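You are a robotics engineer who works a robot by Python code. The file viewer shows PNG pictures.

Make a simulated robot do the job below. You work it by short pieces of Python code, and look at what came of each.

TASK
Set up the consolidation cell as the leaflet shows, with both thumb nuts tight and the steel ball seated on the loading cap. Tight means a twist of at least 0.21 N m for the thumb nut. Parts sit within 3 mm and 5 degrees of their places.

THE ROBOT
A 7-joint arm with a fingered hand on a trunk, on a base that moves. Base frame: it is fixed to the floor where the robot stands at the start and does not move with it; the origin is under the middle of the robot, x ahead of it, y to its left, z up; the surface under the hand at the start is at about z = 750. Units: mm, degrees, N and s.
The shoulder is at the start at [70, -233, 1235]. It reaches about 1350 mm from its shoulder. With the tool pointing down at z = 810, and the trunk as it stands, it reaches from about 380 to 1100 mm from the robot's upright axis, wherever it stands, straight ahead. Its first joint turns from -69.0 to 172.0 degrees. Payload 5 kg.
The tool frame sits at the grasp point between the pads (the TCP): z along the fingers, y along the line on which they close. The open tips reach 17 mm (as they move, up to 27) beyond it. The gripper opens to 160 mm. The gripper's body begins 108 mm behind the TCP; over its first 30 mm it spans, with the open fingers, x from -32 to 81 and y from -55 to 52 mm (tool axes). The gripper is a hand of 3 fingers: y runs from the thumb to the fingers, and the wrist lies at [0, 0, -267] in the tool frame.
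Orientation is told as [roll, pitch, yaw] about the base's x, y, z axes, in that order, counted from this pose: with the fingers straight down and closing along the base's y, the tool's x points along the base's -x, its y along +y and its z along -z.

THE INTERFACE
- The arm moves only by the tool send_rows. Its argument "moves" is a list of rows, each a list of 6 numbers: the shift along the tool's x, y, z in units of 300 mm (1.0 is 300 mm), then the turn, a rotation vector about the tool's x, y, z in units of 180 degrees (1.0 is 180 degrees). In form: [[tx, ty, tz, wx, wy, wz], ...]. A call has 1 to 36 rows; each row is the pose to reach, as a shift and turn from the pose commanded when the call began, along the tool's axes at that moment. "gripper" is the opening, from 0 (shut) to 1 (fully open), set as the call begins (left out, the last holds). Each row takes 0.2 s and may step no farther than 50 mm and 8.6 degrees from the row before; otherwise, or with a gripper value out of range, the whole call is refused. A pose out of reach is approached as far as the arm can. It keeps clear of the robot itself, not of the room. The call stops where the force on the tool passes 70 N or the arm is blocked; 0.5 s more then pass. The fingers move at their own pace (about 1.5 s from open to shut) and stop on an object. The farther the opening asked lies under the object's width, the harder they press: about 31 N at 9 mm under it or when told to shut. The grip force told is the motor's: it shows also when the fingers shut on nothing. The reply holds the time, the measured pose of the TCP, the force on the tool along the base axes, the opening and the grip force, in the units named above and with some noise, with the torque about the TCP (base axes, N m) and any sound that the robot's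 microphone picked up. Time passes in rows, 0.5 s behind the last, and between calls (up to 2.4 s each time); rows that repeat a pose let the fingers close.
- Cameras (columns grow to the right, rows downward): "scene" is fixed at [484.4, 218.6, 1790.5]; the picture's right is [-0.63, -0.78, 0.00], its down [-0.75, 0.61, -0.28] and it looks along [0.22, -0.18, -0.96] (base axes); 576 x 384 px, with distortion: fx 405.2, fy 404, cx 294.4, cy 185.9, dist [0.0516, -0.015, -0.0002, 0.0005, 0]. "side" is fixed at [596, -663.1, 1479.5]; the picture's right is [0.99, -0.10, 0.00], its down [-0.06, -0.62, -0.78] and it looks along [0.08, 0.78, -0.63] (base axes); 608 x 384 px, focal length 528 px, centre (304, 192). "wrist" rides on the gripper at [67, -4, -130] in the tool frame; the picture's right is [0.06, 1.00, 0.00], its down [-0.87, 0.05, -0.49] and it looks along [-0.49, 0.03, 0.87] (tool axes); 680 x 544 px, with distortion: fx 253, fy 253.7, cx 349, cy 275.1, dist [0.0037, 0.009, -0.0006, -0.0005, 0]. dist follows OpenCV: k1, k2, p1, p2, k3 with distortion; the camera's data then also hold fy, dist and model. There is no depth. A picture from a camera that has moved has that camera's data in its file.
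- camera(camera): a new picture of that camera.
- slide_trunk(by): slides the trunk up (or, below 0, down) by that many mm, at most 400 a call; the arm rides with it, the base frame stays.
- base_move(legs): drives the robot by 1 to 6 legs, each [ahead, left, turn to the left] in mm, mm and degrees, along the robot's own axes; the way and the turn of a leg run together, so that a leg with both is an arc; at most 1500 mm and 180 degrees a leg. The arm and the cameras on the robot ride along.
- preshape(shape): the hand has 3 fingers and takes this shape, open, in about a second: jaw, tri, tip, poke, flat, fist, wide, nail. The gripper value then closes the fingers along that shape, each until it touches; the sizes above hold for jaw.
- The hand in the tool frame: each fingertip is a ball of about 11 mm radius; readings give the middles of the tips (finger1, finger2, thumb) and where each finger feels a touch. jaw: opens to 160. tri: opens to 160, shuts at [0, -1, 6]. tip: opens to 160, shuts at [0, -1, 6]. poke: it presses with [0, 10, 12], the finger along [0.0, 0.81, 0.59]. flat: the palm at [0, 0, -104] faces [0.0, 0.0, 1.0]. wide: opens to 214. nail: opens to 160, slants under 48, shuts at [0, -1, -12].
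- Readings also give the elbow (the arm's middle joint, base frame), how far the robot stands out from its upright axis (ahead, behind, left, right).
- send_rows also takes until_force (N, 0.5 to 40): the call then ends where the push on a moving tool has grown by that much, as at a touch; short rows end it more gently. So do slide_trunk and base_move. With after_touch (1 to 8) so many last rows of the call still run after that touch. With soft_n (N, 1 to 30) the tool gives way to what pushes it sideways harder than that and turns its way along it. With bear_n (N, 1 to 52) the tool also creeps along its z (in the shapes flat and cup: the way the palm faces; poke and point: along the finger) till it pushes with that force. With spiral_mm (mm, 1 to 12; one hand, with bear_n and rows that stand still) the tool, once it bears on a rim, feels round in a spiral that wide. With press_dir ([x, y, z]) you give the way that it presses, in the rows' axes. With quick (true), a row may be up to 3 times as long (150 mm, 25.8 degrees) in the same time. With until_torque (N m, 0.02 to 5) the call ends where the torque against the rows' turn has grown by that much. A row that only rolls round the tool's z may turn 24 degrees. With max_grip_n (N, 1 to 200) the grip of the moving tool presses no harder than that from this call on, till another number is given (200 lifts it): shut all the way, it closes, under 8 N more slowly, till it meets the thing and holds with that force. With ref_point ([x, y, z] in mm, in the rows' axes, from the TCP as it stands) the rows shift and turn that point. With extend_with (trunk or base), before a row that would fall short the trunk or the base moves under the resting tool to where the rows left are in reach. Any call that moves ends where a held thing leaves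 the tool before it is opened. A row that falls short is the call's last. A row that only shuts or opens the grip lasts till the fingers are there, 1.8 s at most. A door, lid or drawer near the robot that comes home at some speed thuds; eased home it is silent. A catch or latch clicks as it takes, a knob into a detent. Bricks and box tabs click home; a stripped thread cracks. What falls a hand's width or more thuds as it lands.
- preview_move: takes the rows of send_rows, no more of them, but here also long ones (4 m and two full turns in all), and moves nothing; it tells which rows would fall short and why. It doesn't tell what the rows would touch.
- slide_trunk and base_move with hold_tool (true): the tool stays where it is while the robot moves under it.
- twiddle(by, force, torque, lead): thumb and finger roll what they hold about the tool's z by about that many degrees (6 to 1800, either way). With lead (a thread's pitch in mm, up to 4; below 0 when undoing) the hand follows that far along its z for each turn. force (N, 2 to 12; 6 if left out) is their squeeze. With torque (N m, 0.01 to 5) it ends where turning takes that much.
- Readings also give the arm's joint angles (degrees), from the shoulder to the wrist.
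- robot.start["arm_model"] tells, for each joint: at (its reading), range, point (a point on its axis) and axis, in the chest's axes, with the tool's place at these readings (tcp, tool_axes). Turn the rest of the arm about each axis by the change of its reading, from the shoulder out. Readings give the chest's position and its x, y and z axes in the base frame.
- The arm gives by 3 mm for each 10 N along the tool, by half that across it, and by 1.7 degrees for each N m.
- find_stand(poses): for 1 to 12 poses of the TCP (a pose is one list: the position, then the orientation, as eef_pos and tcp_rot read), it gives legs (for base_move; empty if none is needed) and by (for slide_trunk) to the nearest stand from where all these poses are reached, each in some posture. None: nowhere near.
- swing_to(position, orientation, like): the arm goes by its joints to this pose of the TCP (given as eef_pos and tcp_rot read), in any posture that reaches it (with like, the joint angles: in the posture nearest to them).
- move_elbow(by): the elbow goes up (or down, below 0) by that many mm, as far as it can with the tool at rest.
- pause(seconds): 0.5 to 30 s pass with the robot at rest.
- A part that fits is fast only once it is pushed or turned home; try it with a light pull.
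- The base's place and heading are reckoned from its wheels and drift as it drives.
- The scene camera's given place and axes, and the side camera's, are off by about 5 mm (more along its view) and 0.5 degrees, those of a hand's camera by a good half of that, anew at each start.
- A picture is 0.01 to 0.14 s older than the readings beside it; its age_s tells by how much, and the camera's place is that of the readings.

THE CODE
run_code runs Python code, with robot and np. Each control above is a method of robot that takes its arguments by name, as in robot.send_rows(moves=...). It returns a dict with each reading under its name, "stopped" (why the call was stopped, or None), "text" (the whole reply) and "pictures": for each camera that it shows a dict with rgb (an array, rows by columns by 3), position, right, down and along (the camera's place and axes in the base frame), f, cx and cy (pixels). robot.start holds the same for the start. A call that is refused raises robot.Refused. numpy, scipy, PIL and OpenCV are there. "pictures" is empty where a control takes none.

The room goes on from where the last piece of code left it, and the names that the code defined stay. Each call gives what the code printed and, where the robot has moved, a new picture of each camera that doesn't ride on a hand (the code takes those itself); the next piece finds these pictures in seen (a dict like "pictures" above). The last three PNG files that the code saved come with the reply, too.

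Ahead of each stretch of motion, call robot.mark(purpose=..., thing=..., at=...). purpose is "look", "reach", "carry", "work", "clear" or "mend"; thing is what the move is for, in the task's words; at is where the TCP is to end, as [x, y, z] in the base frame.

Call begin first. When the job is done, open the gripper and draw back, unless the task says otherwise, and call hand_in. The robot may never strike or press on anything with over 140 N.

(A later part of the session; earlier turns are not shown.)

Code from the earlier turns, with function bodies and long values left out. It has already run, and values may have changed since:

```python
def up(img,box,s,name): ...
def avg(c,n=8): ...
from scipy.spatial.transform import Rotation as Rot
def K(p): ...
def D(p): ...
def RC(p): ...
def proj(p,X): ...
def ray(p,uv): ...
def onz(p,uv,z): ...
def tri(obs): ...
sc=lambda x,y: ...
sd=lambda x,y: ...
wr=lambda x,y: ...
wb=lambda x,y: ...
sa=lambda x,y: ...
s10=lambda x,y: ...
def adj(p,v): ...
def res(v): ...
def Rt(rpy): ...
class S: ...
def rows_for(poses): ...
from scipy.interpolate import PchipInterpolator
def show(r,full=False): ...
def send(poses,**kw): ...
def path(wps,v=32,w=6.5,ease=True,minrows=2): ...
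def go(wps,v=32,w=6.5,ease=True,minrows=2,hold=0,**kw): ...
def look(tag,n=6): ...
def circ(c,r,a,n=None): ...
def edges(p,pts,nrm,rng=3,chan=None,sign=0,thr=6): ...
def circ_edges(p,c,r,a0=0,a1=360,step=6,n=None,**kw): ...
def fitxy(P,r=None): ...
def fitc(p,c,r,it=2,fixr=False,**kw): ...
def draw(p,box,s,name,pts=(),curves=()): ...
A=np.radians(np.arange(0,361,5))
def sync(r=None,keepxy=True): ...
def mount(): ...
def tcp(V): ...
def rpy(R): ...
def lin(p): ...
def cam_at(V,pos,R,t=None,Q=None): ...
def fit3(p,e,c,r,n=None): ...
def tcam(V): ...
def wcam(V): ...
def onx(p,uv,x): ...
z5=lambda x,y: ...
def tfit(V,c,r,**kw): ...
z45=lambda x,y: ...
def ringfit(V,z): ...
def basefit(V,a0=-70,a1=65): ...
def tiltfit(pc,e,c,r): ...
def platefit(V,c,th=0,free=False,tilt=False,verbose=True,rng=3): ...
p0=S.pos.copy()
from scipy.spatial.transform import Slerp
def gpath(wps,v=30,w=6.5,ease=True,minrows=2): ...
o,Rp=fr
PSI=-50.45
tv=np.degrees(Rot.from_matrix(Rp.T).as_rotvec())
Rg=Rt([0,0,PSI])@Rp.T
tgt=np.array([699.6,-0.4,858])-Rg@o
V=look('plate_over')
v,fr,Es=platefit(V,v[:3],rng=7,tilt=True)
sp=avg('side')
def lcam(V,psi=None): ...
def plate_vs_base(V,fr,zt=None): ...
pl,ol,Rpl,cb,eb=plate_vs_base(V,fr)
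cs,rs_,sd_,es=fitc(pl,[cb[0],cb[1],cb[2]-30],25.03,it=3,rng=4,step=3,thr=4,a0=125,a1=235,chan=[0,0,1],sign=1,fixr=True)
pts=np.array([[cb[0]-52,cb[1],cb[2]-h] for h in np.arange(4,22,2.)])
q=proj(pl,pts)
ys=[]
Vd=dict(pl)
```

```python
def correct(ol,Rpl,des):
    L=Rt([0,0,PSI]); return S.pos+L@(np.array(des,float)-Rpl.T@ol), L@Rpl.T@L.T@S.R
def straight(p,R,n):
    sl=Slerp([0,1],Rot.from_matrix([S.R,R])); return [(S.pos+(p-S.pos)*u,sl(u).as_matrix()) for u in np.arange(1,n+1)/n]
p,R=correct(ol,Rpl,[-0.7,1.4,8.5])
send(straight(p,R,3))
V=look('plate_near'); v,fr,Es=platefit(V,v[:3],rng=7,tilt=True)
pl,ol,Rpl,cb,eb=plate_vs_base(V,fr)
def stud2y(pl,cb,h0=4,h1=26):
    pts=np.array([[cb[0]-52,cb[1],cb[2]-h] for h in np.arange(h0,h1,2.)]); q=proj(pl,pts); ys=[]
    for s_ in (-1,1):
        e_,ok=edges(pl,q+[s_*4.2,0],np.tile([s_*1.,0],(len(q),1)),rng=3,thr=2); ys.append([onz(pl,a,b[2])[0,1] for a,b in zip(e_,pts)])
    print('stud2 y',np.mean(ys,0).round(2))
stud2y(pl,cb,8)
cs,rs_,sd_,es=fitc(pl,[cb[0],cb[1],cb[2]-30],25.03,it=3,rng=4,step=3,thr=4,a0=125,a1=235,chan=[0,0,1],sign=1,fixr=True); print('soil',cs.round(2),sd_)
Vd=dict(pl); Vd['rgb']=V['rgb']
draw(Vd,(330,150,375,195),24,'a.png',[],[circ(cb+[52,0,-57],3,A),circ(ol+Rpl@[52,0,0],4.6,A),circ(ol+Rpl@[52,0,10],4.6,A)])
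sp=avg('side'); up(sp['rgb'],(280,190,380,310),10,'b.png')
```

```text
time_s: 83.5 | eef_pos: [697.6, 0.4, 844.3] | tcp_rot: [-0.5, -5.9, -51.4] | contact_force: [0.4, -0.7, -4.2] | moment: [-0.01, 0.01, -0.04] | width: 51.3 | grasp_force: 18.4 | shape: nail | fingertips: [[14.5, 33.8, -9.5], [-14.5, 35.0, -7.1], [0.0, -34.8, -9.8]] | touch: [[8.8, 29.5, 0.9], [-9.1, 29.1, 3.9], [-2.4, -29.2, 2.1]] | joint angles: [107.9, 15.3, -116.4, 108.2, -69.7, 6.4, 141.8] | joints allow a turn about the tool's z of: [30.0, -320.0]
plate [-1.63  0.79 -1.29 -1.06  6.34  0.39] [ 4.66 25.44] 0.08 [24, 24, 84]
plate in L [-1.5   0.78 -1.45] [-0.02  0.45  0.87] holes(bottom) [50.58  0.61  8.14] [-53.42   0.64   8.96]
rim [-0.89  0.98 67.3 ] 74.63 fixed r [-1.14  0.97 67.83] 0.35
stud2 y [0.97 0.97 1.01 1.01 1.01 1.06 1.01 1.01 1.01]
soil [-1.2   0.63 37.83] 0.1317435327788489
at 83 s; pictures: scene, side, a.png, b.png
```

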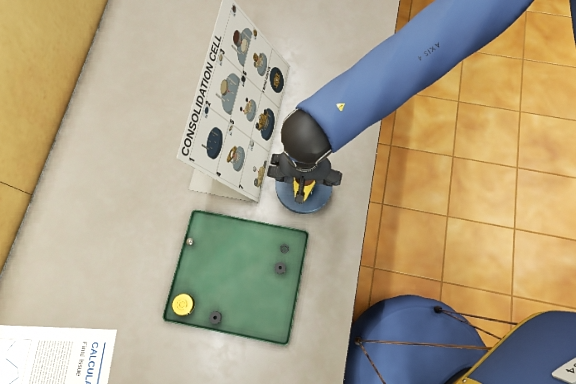

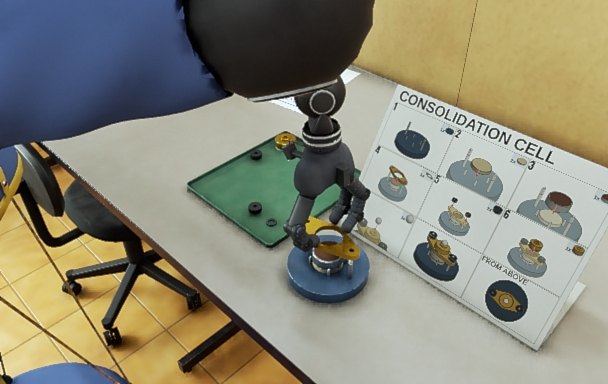

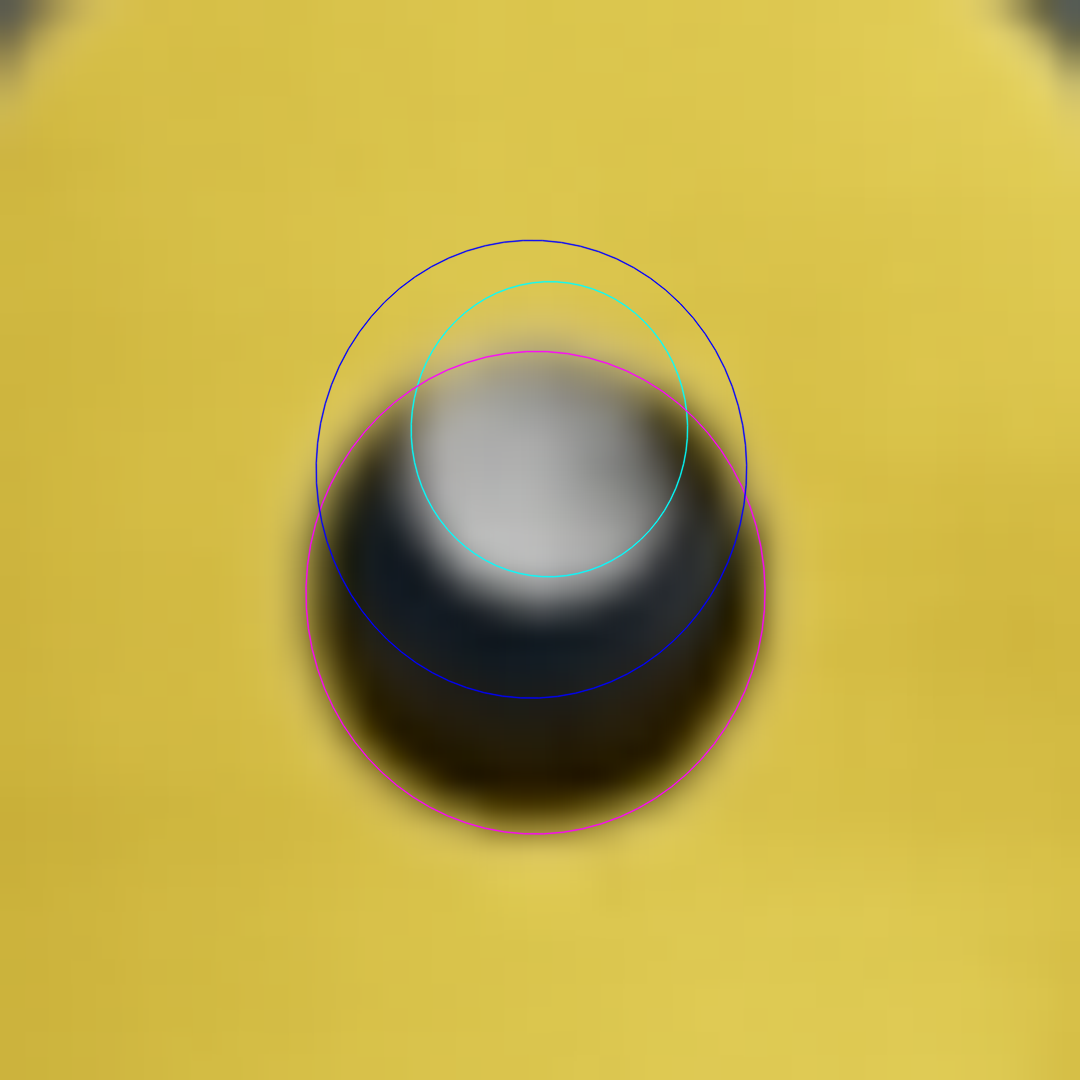

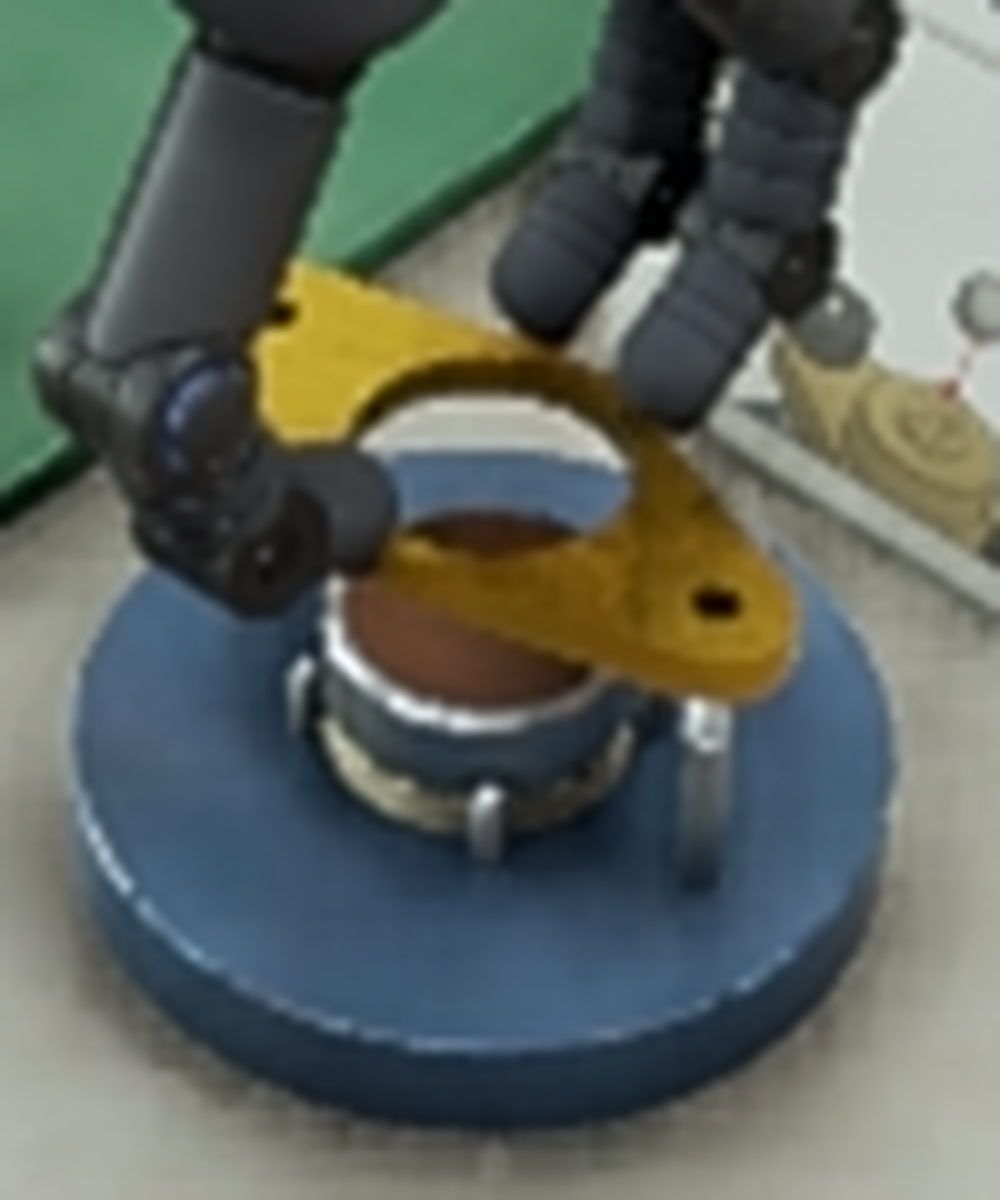

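```python
L=Rt([0,0,PSI]); p=S.pos+L@[0.1,0.3,0]; z0=S.pos[2]
ps=[(np.array([p[0],p[1],z0-d]),S.R) for d in list(np.arange(1.5,7,1.5))+list(np.arange(9,27.1,3))+[29,31,33]]
send(ps,until_force=5.0)
V=look('plate_down'); v,fr,Es=platefit(V,v[:3],rng=7,tilt=True)
pl,ol,Rpl,cb,eb=plate_vs_base(V,fr)
draw(V,(210,100,490,380),4.5,'a.png',Es)
sp=avg('side'); up(sp['rgb'],(280,190,380,310),10,'b.png')
```

```text
time_s: 86.9 | eef_pos: [697.5, 0.8, 815.5] | tcp_rot: [-0.4, -5.9, -51.4] | contact_force: [-0.3, -0.1, -2.7] | moment: [0.03, -0.04, 0.02] | width: 50.9 | grasp_force: 18.3 | shape: nail | fingertips: [[14.5, 33.8, -9.5], [-15.3, 33.8, -8.4], [0.0, -34.8, -9.8]] | touch: [[9.3, 28.4, 0.1], [-8.6, 28.9, 2.3], [-1.6, -29.1, 2.0]] | joint angles: [105.7, 14.7, -117.7, 107.4, -68.4, 4.1, 141.6] | joints allow a turn about the tool's z of: [30.0, -320.0] | stopped in row 14: the force on the tool changed by as much as was asked; the commanded pose now lies on the row's line, as far along as the tool got
plate [-2.03  0.48 -0.86 -1.02  6.06  0.02] [ 4.87 25.51] 0.27 [17, 19, 86]
plate in L [-1.94  0.45 -1.06] [-0.03  0.16  0.41] holes(bottom) [50.09  0.36  8.79] [-53.91   0.4    9.09]
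rim [-1.4   0.56 38.5 ] 74.45 fixed r [-1.84  0.54 39.35] 0.38
at 87 s; pictures: scene, side, a.png, b.png
```

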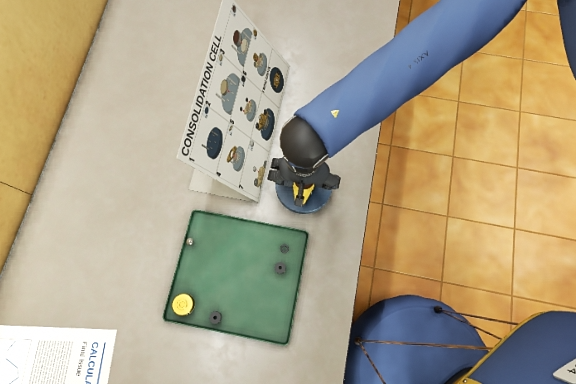

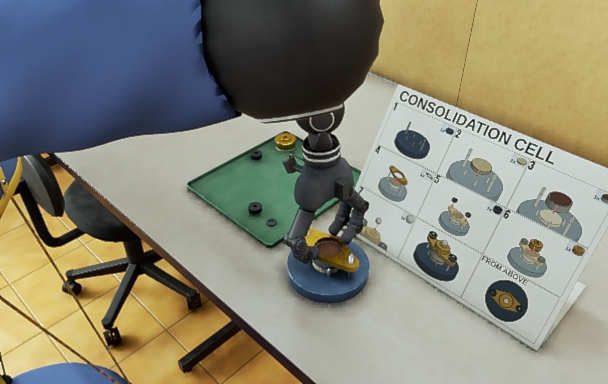

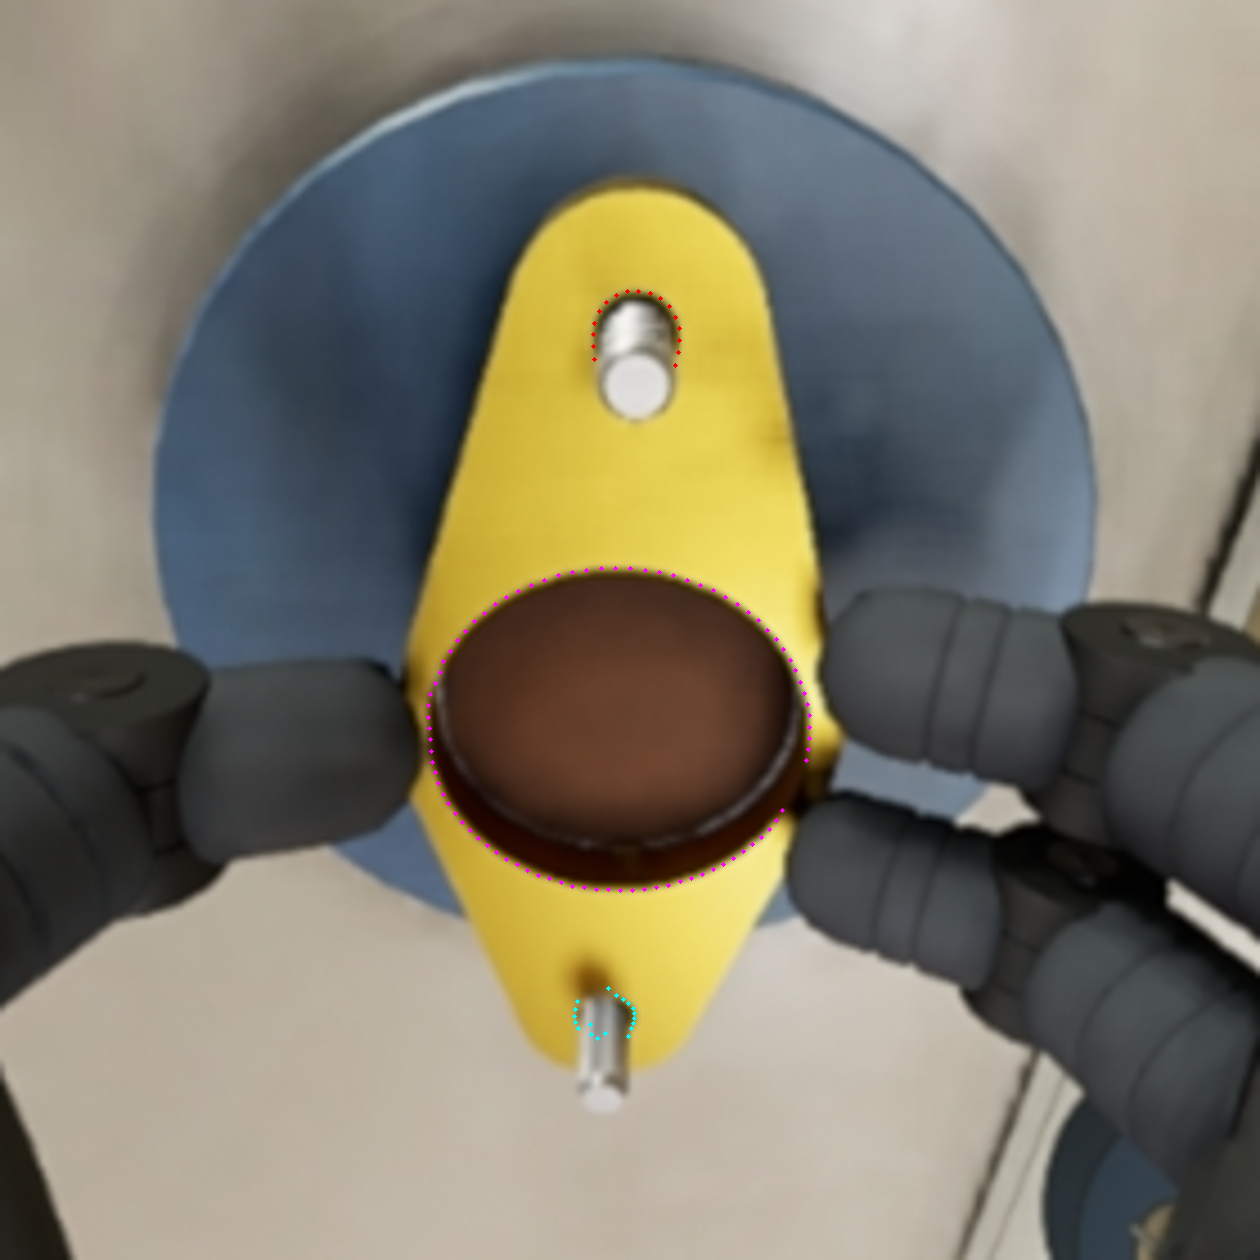

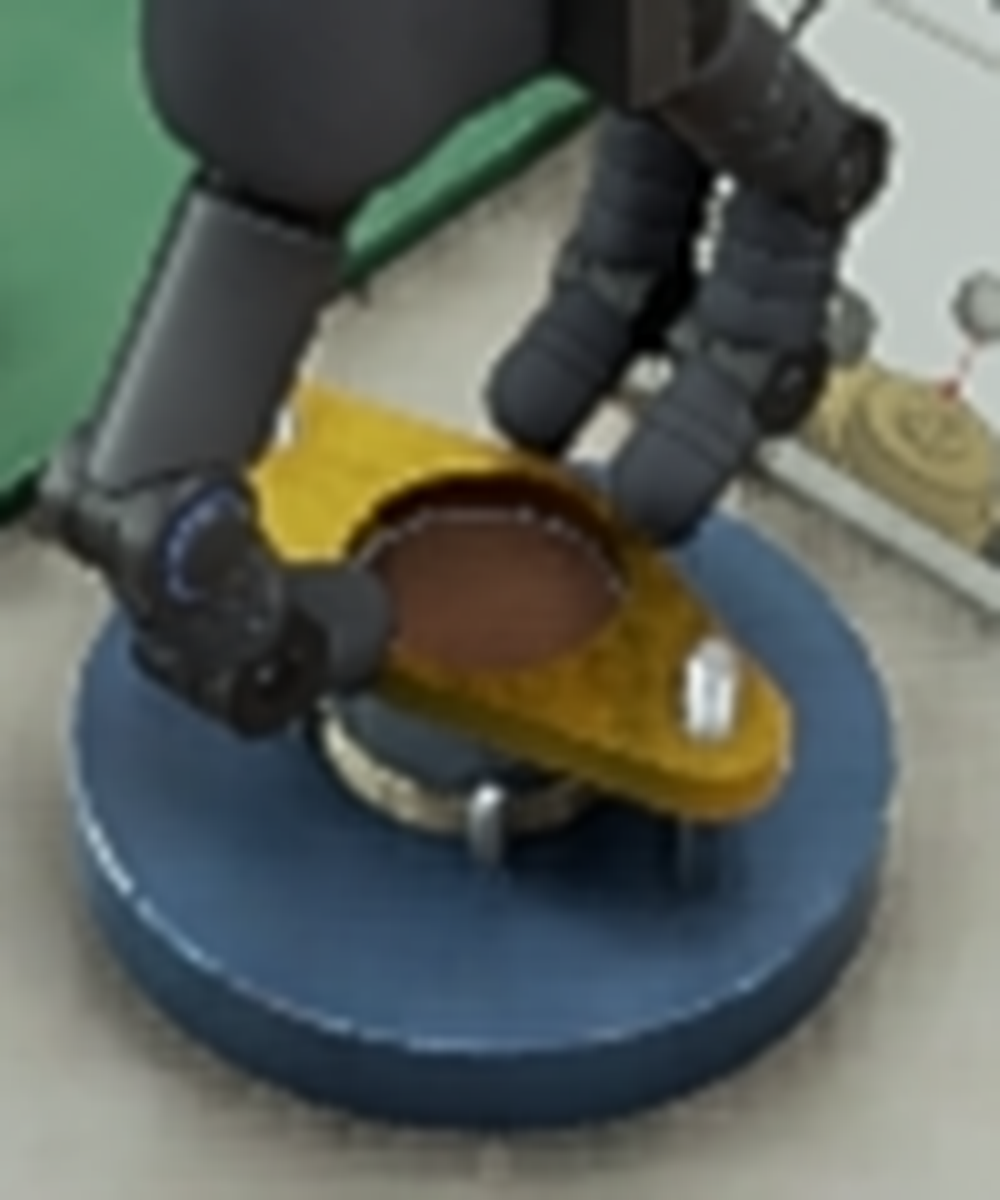

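```python
sync()
robot.mark(purpose='clear',thing='clamp plate',at=[685,30,880])
p0=S.pos.copy(); R_=S.R.copy()
ps=[(p0+[0,0,d],R_) for d in (0,1,6)]
tl=np.degrees(Rot.from_matrix(Rt([0,0,S.yaw]).T@S.R).as_rotvec())
S.pos=p0+[0,0,6]; ps+=gpath([([p0[0],p0[1],848],S.yaw,tl*.8),([685,30,880],-38,[0,0,0])],v=24); S.pos=p0
send(ps,gripper=62/160)
V=look('plate_left'); up(V['rgb'],(200,100,500,400),4,'a.png')
VV={v['tag']:v for v in S.views}
for tag,c in [('stone_hover',[571.5,183,769]),('stone_low',[571.5,183,769]),('stone_nail',[571.5,183,769]),('ring_hover',[579,377,769]),('plate_hover',[579,377,769]),('start',[579,377,769]),('start',[571.5,183,769])]:
    pw=wcam(lin(VV[tag]))
    try:
        c2,r2,sd_,e=fitc(pw,c,4.2,it=3,rng=5,step=15,thr=0.6,chan=[1,1,1],sign=1); print(tag,c2.round(2),round(r2,2),round(sd_,2),len(e))
    except Exception as ex: print(tag,'fail')
pw=wcam(VV['ring_hover']); pw['rgb']=g_(pw['rgb']) if 'g_' in dir() else (255*(pw['rgb']/255.)**0.5).astype(np.uint8)
c2=fitc(wcam(lin(VV['ring_hover'])),[579,377,769],4.2,it=3,rng=5,step=15,thr=0.6,chan=[1,1,1],sign=1)[0]
draw(pw,(365,338,412,382),22,'b.png',[],[circ(c2,14,A),circ(c2-[0,0,14.5],14,A)])
pw=wcam(VV['stone_hover']); pw['rgb']=(255*(pw['rgb']/255.)**0.5).astype(np.uint8)
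draw(pw,(550,0,630,40),14,'c.png')
```

```text
time_s: 89.9 | eef_pos: [684.9, 29.6, 879.7] | tcp_rot: [0.2, 0.0, -37.8] | contact_force: [0.1, 0.1, -0.1] | moment: [0.01, 0.02, 0.03] | width: 61.7 | grasp_force: 0.1 | shape: nail | fingertips: [[14.8, 42.5, -0.6], [-15.0, 41.0, -0.9], [0.7, -42.9, -1.9]] | joint angles: [109.2, 16.6, -113.6, 108.7, -67.3, 11.4, 128.6] | joints allow a turn about the tool's z of: [40.0, -310.0]
stone_hover [569.78 182.25 769.  ] 4.48 0.04 24
stone_low [570.84 182.76 769.  ] 4.4 0.03 24
stone_nail [570.72 181.97 769.  ] 4.44 0.04 24
ring_hover [578.8  374.62 769.  ] 4.3 0.06 24
plate_hover [580.1  374.88 769.  ] 5.34 0.5 19
start [578.63 377.34 769.  ] 4.39 0.08 24
start [570.56 183.37 769.  ] 4.34 0.08 24
at 90 s; pictures: scene, side, a.png, b.png, c.png
```

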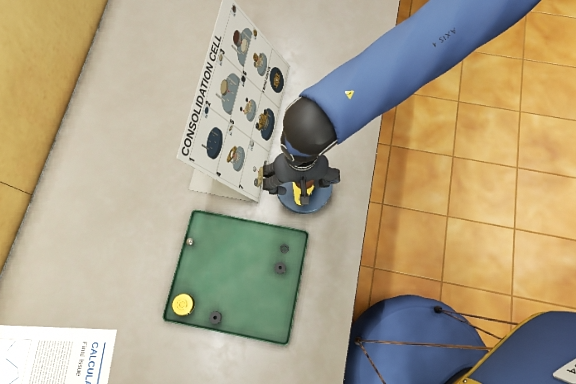

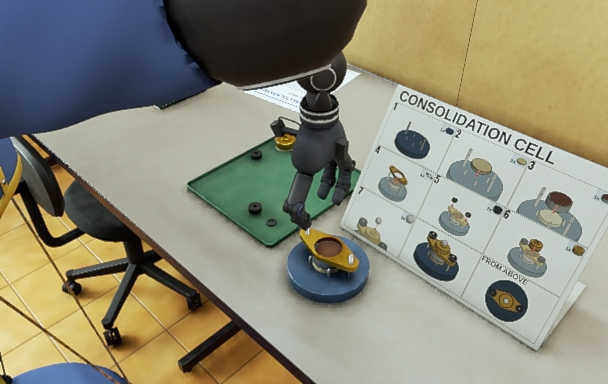

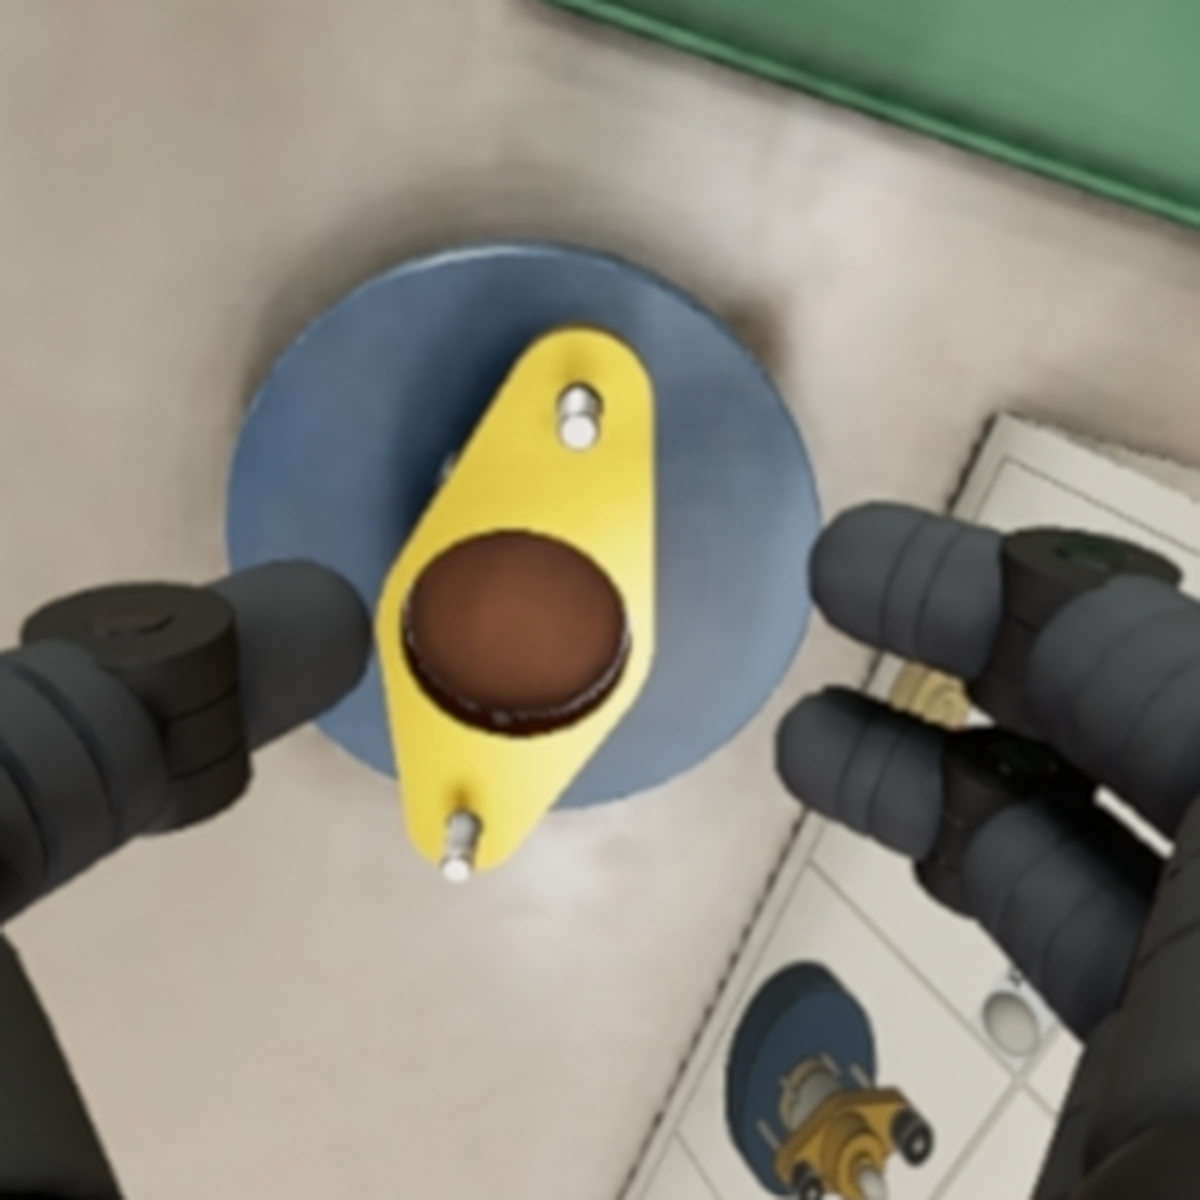

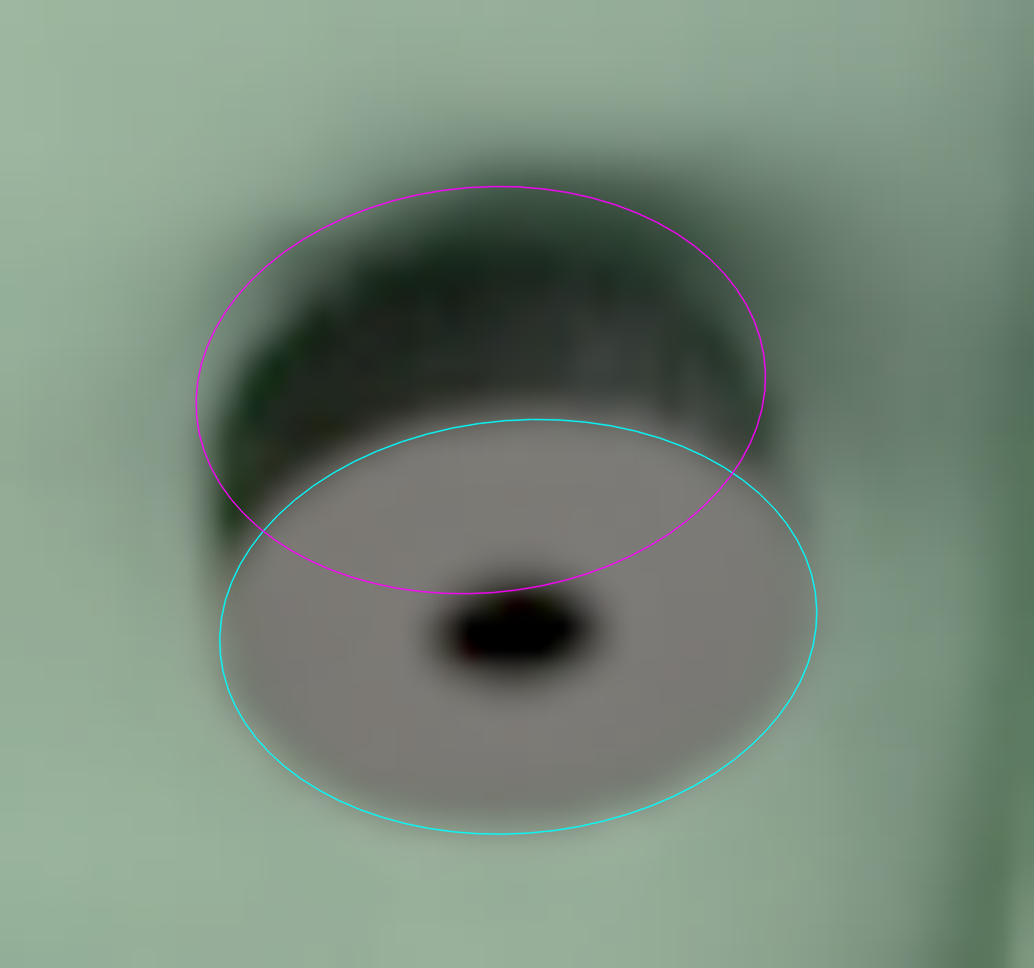

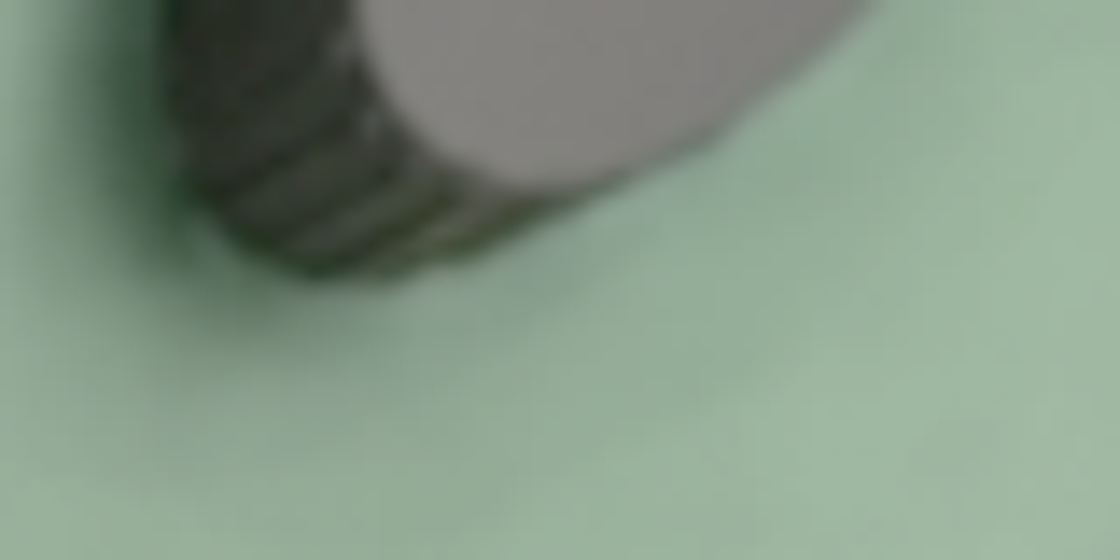

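```python
robot.mark(purpose='reach',thing='thumb nut',at=[571,180,773])
show(robot.preshape(shape='tip'))
tg=np.array([570.6,182.4,0])-Rt([0,0,10])@[0,2.7,0]
go([[610,135,860,-5],[tg[0],tg[1],800,10]],v=26,gripper=31/160)
V=look('nutA_hover')
def nutfit(V,c,verbose=True):
    pc=tcam(lin(V)); c2,r2,sd_,e=fitc(pc,c,4.35,it=3,rng=5,step=12,thr=0.3,chan=[1,1,1],sign=1)
    if verbose: print('hole',c2.round(2),round(r2,2),round(sd_,2),len(e))
    return c2,e
c2,e=nutfit(V,[0,2.7,31])
Vd=tcam(V); Vd['rgb']=(255*(V['rgb']/255.)**0.6).astype(np.uint8)
draw(Vd,(280,180,420,320),9,'a.png',[e],[circ(c2,14,A),circ(c2+[0,0,10],14,A)])
```

```text
time_s: 90.8 | eef_pos: [684.9, 29.7, 879.6] | tcp_rot: [0.1, 0.0, -38.0] | contact_force: [0.4, 0.5, 0.1] | moment: [0.03, -0.01, -0.02] | width: 157.8 | grasp_force: 0.1 | shape: tip | fingertips: [[15.3, 87.3, 6.8], [-15.2, 87.4, 6.6], [-1.1, -88.8, 6.4]] | joint angles: [109.1, 16.6, -113.6, 108.7, -67.3, 11.4, 128.6]
time_s: 93.3 | eef_pos: [571.4, 180.8, 801.0] | tcp_rot: [-0.1, -0.1, 9.9] | contact_force: [0.5, -0.2, -0.2] | moment: [-0.01, -0.01, -0.03] | width: 31.8 | grasp_force: 0.1 | shape: tip | fingertips: [[15.5, 23.6, 6.0], [-15.0, 22.7, 6.1], [0.0, -29.1, 4.2]] | joint angles: [105.9, -0.9, -115.7, 109.8, -60.9, 6.3, 98.6] | joints allow a turn about the tool's z of: [80.0, -260.0]
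hole [-1.39  1.66 31.  ] 4.4 0.03 30
at 93 s; pictures: scene, side, a.png
```

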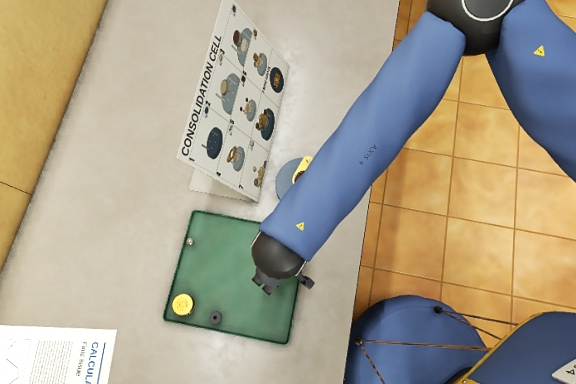

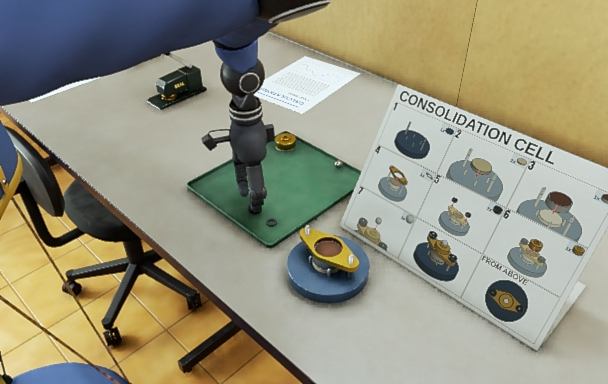

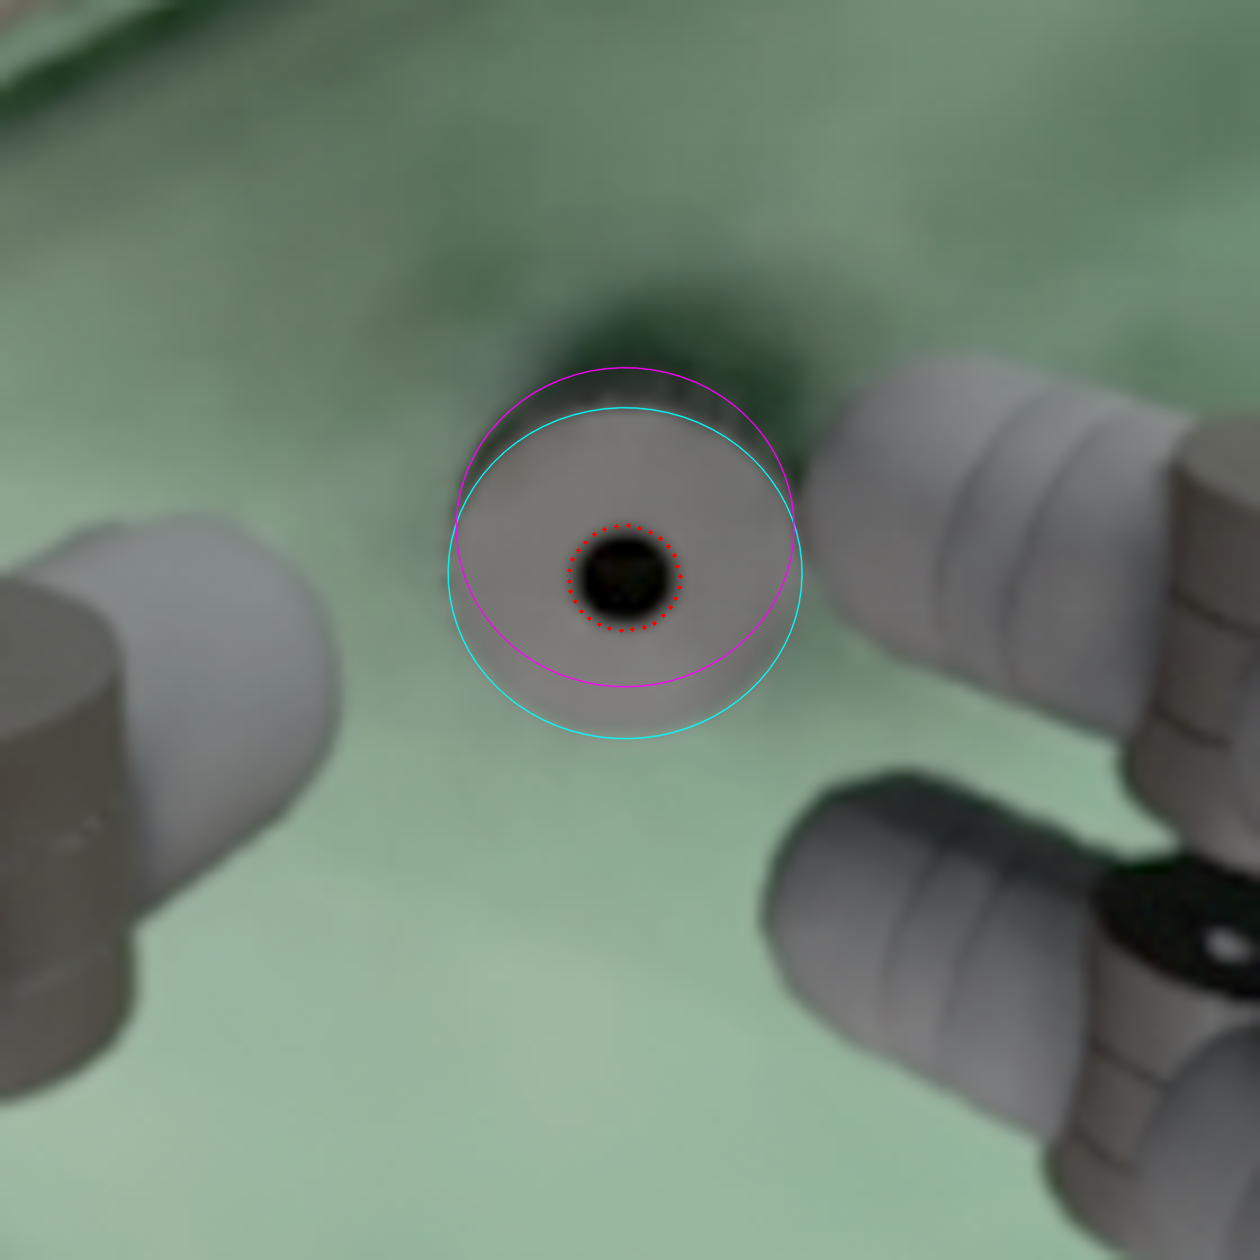

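```python
d=S.R@np.array([-1.5,0,0]); p=S.pos+d
go([[p[0],p[1],776,10]],v=9)
go([[p[0],p[1],768,10]],v=2,ease=False,until_force=2.0)
sync()
go([[*S.pos,10]],minrows=2,gripper=15.5/160)
V=look('nutA_grip'); c2,e=nutfit(V,[0,2,3])
Vd=tcam(V); Vd['rgb']=(255*(V['rgb']/255.)**0.6).astype(np.uint8)
draw(Vd,(280,180,420,320),9,'a.png',[e],[circ(c2,14,A),circ(c2+[0,0,10],14,A)])
```

```text
time_s: 94.5 | eef_pos: [570.8, 180.8, 775.6] | tcp_rot: [0.0, 0.0, 9.8] | contact_force: [-0.2, -0.9, 0.5] | moment: [0.01, -0.04, -0.03] | width: 30.1 | grasp_force: 0.1 | shape: tip | fingertips: [[14.8, 25.4, 7.0], [-15.3, 26.4, 7.6], [-1.1, -28.2, 5.6]] | joint angles: [103.9, -1.2, -116.9, 108.8, -60.4, 4.5, 98.0] | joints allow a turn about the tool's z of: [80.0, -250.0]
time_s: 95.9 | eef_pos: [571.2, 178.3, 772.4] | tcp_rot: [0.0, 0.0, 9.8] | contact_force: [0.8, 0.7, 1.4] | moment: [0.05, 0.0, 0.01] | width: 30.7 | grasp_force: 0.1 | shape: tip | fingertips: [[14.6, 26.1, 6.5], [-15.3, 26.4, 7.6], [-1.1, -28.2, 5.6]] | joint angles: [103.6, -1.2, -117.0, 108.7, -60.3, 4.2, 97.9] | joints allow a turn about the tool's z of: [80.0, -250.0] | stopped in row 4: the force on the tool changed by as much as was asked; the commanded pose now lies on the row's line, as far along as the tool got
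time_s: 97.4 | eef_pos: [571.1, 178.3, 772.3] | tcp_rot: [0.0, -0.1, 9.8] | contact_force: [0.5, -0.3, 0.1] | mean force: [-0.1, -0.32, 0.2] | moment: [-0.03, -0.01, 0.0] | width: 20.4 | grasp_force: 15.3 | shape: tip | fingertips: [[14.8, 17.5, 5.9], [-14.7, 19.8, 6.0], [-0.1, -19.4, 2.0]] | touch: [[9.8, 13.1, 4.7], [-10.0, 14.2, 5.0], [-2.5, -10.3, 4.1]] | joint angles: [103.6, -1.3, -117.0, 108.7, -60.3, 4.2, 97.9] | joints allow a turn about the tool's z of: [80.0, -250.0]
hole [-1.39  3.34  3.  ] 4.42 0.07 30
at 97 s; pictures: scene, side, a.png
```

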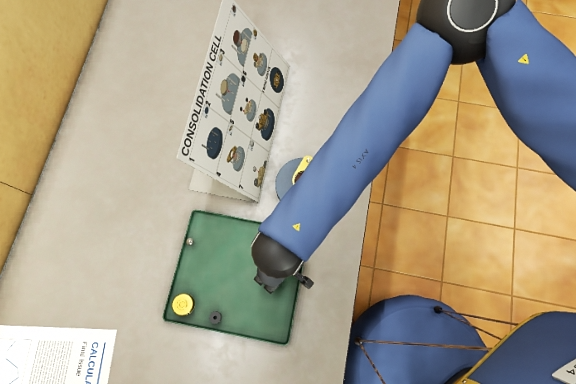

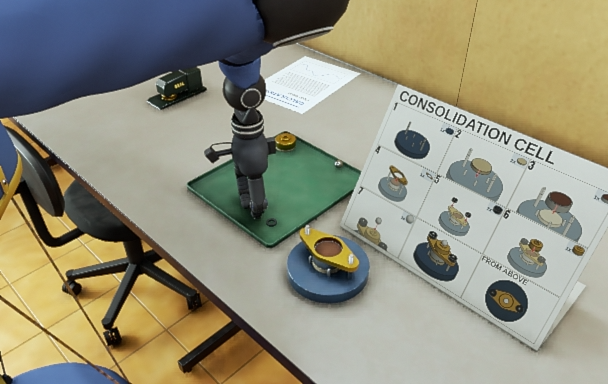

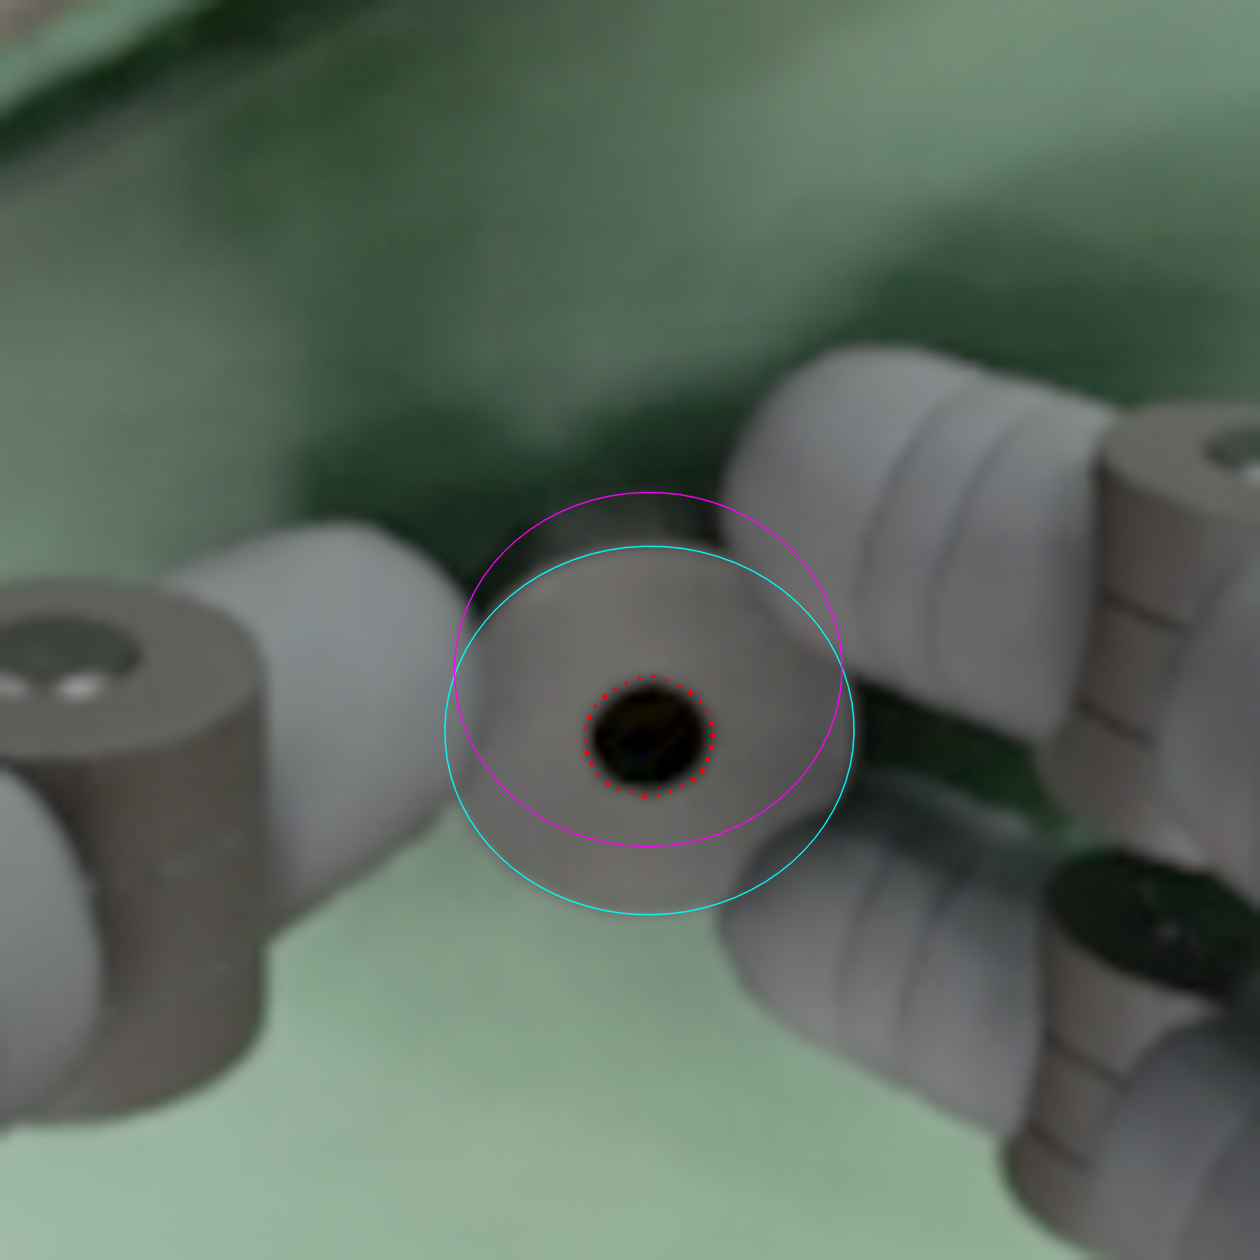

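```python
robot.mark(purpose='carry',thing='thumb nut',at=[667,37,850])
p0=S.pos.copy()
send([(p0+[0,0,d],S.R) for d in (2,7,15)])
V=look('nutA_lift'); c2,e=nutfit(V,[-1,3,2])
Vd=tcam(V); Vd['rgb']=(255*(V['rgb']/255.)**0.6).astype(np.uint8)
draw(Vd,(280,180,420,320),9,'a.png',[e],[circ(c2,14,A),circ(c2+[0,0,10],14,A)])
```

```text
time_s: 98.6 | eef_pos: [570.9, 179.3, 786.8] | tcp_rot: [0.0, -0.1, 9.8] | contact_force: [0.8, 0.0, 0.2] | moment: [-0.01, 0.01, -0.02] | width: 20.1 | grasp_force: 13.9 | shape: tip | fingertips: [[14.8, 17.5, 5.9], [-14.7, 19.8, 6.0], [-0.5, -19.1, 3.4]] | touch: [[8.2, 12.7, 4.8], [-9.9, 13.8, 5.8], [-2.3, -10.1, 3.5]] | joint angles: [104.6, -0.8, -116.0, 109.3, -61.0, 5.1, 98.1] | joints allow a turn about the tool's z of: [80.0, -260.0]
hole [-1.    3.18  2.  ] 4.22 0.4 30
at 99 s; pictures: scene, side, a.png
```

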